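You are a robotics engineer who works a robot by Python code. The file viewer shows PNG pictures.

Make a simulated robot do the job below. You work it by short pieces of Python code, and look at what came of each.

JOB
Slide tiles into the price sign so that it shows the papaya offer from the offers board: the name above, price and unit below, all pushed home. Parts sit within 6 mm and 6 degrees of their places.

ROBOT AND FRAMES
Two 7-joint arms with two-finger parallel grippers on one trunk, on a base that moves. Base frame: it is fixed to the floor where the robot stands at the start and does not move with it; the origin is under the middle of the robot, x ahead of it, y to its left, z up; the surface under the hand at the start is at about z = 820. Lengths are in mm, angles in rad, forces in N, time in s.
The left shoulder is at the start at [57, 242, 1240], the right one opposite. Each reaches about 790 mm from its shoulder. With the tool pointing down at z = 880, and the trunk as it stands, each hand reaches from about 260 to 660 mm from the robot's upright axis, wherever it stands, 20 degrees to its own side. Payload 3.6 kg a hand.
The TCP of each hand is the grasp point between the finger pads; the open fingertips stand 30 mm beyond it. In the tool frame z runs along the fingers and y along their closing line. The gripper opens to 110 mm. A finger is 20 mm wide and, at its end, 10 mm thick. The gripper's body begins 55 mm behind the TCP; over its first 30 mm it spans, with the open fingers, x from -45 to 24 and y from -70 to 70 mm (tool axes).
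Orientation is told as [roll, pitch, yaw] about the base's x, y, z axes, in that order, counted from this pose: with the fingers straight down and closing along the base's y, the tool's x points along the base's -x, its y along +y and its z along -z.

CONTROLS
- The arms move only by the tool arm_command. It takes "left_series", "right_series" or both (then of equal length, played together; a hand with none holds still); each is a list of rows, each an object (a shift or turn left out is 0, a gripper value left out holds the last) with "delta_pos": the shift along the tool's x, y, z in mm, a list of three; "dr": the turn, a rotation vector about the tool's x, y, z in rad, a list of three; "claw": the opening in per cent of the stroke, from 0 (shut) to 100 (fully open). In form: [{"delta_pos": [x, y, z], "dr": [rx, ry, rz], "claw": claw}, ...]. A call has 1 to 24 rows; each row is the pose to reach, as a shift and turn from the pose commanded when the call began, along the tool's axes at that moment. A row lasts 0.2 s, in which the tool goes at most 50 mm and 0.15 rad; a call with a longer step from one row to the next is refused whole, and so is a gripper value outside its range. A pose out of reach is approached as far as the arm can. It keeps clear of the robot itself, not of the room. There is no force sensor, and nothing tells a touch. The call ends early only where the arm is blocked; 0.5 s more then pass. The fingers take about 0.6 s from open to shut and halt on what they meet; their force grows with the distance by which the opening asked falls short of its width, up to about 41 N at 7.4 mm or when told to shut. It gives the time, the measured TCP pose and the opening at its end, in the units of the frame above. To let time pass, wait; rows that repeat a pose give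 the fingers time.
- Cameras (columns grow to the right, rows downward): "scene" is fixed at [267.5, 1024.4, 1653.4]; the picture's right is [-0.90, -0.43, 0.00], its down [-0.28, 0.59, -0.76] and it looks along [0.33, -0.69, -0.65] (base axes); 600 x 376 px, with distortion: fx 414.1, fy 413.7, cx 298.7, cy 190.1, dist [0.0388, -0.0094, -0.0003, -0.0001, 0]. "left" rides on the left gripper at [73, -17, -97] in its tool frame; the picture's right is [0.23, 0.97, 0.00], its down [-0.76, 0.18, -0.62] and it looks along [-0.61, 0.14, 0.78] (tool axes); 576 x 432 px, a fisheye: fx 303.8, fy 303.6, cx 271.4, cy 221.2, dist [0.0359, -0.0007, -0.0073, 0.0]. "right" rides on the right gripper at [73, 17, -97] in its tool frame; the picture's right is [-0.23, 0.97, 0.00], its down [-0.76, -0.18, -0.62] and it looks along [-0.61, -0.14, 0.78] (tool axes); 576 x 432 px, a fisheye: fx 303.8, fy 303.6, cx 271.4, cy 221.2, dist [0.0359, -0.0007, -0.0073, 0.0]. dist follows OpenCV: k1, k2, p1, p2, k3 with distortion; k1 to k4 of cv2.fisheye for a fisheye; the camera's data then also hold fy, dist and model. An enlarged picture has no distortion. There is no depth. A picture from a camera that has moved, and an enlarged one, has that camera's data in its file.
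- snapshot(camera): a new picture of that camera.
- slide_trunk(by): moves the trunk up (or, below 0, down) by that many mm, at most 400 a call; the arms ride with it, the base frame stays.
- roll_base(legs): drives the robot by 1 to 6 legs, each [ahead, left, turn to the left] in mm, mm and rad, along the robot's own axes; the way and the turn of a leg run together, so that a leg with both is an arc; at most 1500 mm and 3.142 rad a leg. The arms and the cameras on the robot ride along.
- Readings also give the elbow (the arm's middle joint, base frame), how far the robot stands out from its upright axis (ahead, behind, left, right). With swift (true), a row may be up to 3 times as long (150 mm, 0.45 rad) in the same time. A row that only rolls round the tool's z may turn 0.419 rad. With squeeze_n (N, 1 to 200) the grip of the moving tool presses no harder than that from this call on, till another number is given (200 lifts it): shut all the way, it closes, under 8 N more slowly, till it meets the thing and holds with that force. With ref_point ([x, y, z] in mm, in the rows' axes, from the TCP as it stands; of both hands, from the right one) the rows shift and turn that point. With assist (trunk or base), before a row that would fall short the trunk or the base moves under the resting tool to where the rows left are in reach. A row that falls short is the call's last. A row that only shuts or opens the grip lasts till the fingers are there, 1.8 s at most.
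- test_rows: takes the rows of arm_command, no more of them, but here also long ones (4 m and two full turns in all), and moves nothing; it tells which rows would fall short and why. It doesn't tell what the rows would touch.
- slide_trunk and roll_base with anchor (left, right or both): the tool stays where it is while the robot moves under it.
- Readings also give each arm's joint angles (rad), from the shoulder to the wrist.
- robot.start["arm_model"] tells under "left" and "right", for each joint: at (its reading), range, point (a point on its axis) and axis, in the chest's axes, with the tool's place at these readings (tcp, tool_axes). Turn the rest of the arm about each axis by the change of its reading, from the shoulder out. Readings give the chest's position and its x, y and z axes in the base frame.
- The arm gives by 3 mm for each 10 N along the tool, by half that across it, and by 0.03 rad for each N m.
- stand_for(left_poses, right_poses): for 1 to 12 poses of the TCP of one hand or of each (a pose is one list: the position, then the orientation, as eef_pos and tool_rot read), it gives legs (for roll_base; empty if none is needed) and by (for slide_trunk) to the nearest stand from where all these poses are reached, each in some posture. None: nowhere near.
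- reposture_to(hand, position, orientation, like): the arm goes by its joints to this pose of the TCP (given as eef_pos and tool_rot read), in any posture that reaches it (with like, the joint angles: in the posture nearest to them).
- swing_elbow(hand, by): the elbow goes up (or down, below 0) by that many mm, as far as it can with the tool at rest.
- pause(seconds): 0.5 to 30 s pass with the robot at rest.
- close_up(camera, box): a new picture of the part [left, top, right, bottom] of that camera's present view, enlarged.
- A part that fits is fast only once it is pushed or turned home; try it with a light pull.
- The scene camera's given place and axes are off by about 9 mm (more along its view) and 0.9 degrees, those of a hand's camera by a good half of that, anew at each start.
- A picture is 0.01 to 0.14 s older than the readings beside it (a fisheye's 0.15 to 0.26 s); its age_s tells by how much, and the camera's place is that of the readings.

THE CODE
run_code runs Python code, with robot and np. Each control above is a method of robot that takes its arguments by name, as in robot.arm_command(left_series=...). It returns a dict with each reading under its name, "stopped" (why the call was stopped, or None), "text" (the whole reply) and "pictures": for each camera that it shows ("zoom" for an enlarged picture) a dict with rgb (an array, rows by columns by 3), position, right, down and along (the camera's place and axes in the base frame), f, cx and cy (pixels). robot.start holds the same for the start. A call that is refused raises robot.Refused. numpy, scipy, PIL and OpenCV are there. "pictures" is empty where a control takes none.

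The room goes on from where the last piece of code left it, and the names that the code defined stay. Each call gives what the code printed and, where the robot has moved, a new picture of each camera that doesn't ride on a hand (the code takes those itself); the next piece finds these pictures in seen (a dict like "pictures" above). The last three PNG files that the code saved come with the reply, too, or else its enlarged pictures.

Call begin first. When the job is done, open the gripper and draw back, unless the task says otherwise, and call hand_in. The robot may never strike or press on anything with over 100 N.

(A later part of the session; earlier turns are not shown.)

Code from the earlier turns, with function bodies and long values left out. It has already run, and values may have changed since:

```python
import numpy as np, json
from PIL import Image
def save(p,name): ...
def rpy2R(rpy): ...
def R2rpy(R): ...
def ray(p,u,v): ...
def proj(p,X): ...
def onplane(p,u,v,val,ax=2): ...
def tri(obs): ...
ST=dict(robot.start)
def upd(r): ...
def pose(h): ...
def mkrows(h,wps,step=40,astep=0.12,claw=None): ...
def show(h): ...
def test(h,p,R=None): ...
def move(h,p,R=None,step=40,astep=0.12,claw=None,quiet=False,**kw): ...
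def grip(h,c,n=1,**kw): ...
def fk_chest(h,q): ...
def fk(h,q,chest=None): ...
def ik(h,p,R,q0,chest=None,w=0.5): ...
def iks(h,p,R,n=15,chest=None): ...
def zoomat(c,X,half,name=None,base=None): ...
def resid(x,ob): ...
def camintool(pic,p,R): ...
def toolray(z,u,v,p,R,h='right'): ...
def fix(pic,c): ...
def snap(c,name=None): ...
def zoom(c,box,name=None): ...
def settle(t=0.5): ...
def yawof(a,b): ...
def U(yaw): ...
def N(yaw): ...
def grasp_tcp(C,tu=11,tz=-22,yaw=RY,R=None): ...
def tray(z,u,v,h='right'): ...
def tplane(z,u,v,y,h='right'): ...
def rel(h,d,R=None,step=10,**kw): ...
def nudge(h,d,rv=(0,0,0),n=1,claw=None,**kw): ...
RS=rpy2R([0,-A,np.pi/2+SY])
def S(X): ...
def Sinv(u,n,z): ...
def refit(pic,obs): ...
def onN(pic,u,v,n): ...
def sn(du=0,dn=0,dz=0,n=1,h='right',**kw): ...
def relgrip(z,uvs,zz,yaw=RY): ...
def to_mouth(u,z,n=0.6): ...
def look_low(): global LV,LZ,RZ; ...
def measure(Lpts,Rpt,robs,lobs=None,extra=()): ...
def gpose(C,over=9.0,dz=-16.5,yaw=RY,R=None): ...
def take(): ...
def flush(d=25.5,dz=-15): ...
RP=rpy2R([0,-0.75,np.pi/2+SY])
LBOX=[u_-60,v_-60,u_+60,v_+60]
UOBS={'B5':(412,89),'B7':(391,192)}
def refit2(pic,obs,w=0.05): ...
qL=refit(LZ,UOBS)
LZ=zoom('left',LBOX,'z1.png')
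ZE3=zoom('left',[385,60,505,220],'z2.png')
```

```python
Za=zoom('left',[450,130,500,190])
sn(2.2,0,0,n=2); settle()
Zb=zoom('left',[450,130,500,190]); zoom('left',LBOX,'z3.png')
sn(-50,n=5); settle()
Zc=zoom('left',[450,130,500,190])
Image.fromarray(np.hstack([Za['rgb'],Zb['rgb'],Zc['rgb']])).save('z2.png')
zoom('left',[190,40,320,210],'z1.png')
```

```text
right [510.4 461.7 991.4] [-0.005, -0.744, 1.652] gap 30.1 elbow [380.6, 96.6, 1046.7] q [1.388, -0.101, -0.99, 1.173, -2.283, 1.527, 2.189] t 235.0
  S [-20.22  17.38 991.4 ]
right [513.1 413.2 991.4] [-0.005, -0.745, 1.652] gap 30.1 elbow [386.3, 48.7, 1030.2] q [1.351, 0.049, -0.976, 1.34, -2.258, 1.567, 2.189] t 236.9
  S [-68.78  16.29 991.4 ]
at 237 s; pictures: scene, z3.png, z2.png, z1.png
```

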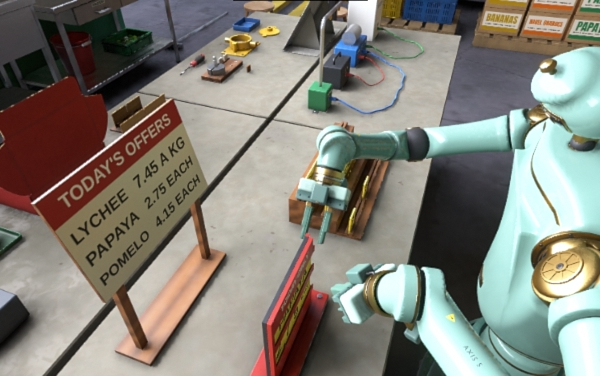

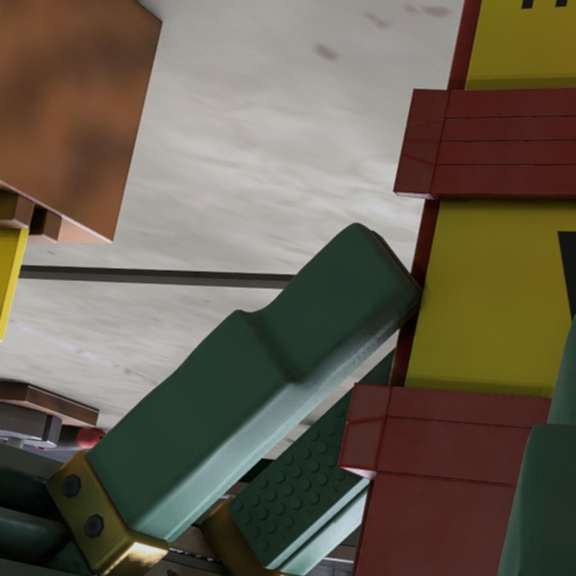

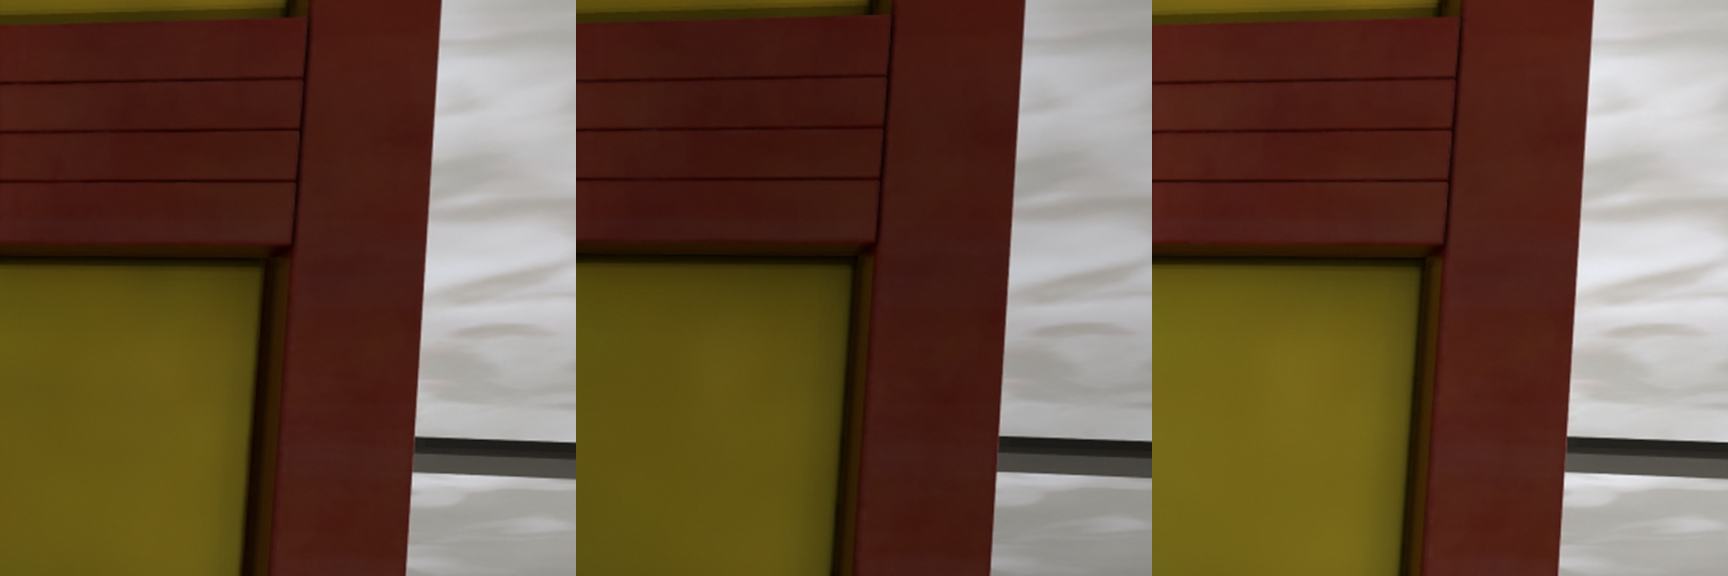

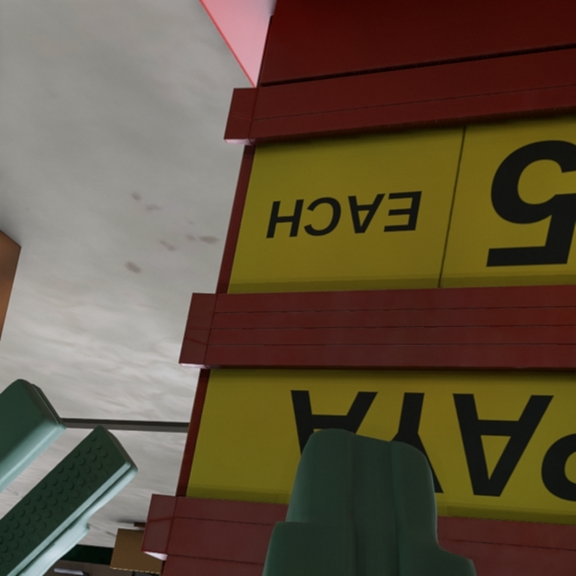

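```python
move('right',Sinv(-130,-20,1090),RS,claw=100)
move('right',[430,150,1130],RS)
move('left',[345,610,1085],rpy2R([0,-0.7,-0.3]),claw=100); settle()
LV=snap('left')
c=proj(LV,Sinv(105,0,945))[0]; print(c)
Zf=zoom('left',[c[0]-125,max(0,c[1]-110),c[0]+125,c[1]+110]); Image.fromarray(Zf['rgb'][::-1,::-1]).save('z1.png')
move('left',[310,680,1160],rpy2R([0,-0.7,-0.2])); settle(1.0)
zoom('scene',[230,90,420,376],'z2.png')
print(ST['left_finger_gap'],ST['right_finger_gap'])
```

```text
right [ 480.4  348.6 1090.8] [-0.001, -0.508, 1.647] gap 109.4 elbow [407.2, 16.7, 1118.0] q [1.637, 0.169, -1.025, 1.515, -2.234, 1.943, 2.257] t 238.7
right [ 431.6  149.8 1129.5] [0.001, -0.501, 1.651] gap 109.4 elbow [353.4, -159.7, 1119.6] q [1.595, 0.74, -0.813, 1.972, -2.005, 2.147, 2.133] t 240.3
left [ 345.7  608.8 1084.7] [0.005, -0.699, -0.304] gap 110.0 elbow [-19.8, 791.0, 1218.6] q [1.011, 1.901, -0.543, 2.496, 1.969, -1.072, 0.705] t 241.1
[284.66 111.96]
left [ 309.1  682.2 1159.6] [-0.011, -0.699, -0.199] gap 110.0 elbow [-88.5, 761.2, 1242.1] q [1.211, 2.115, -0.586, 2.293, 2.41, -1.227, 0.419] t 242.6
110.0 109.4
at 244 s; pictures: scene, z1.png, z2.png
```

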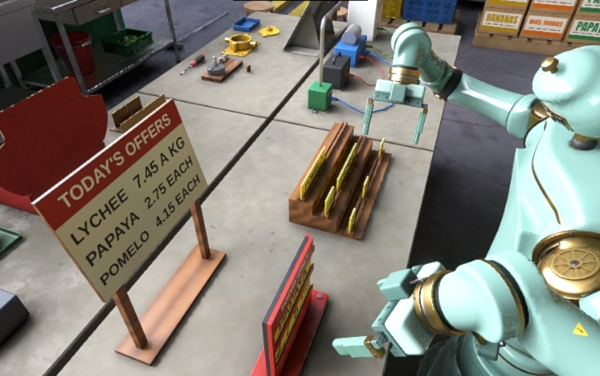

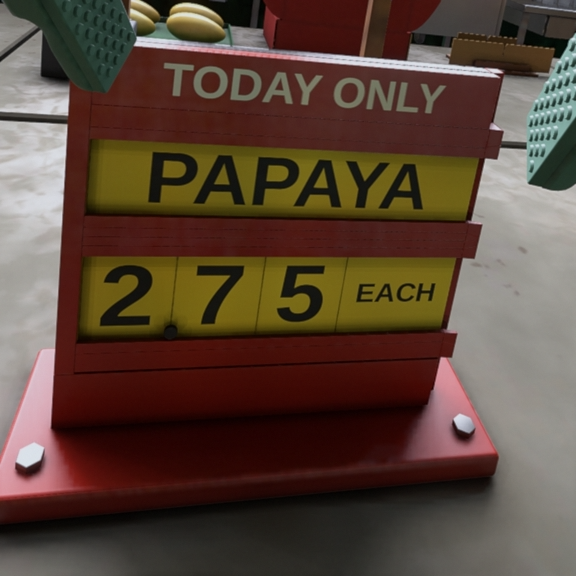

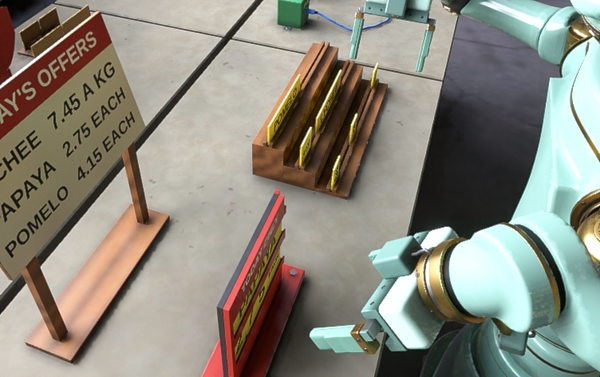

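Request:
hand_in()

```text
Handed in.
```

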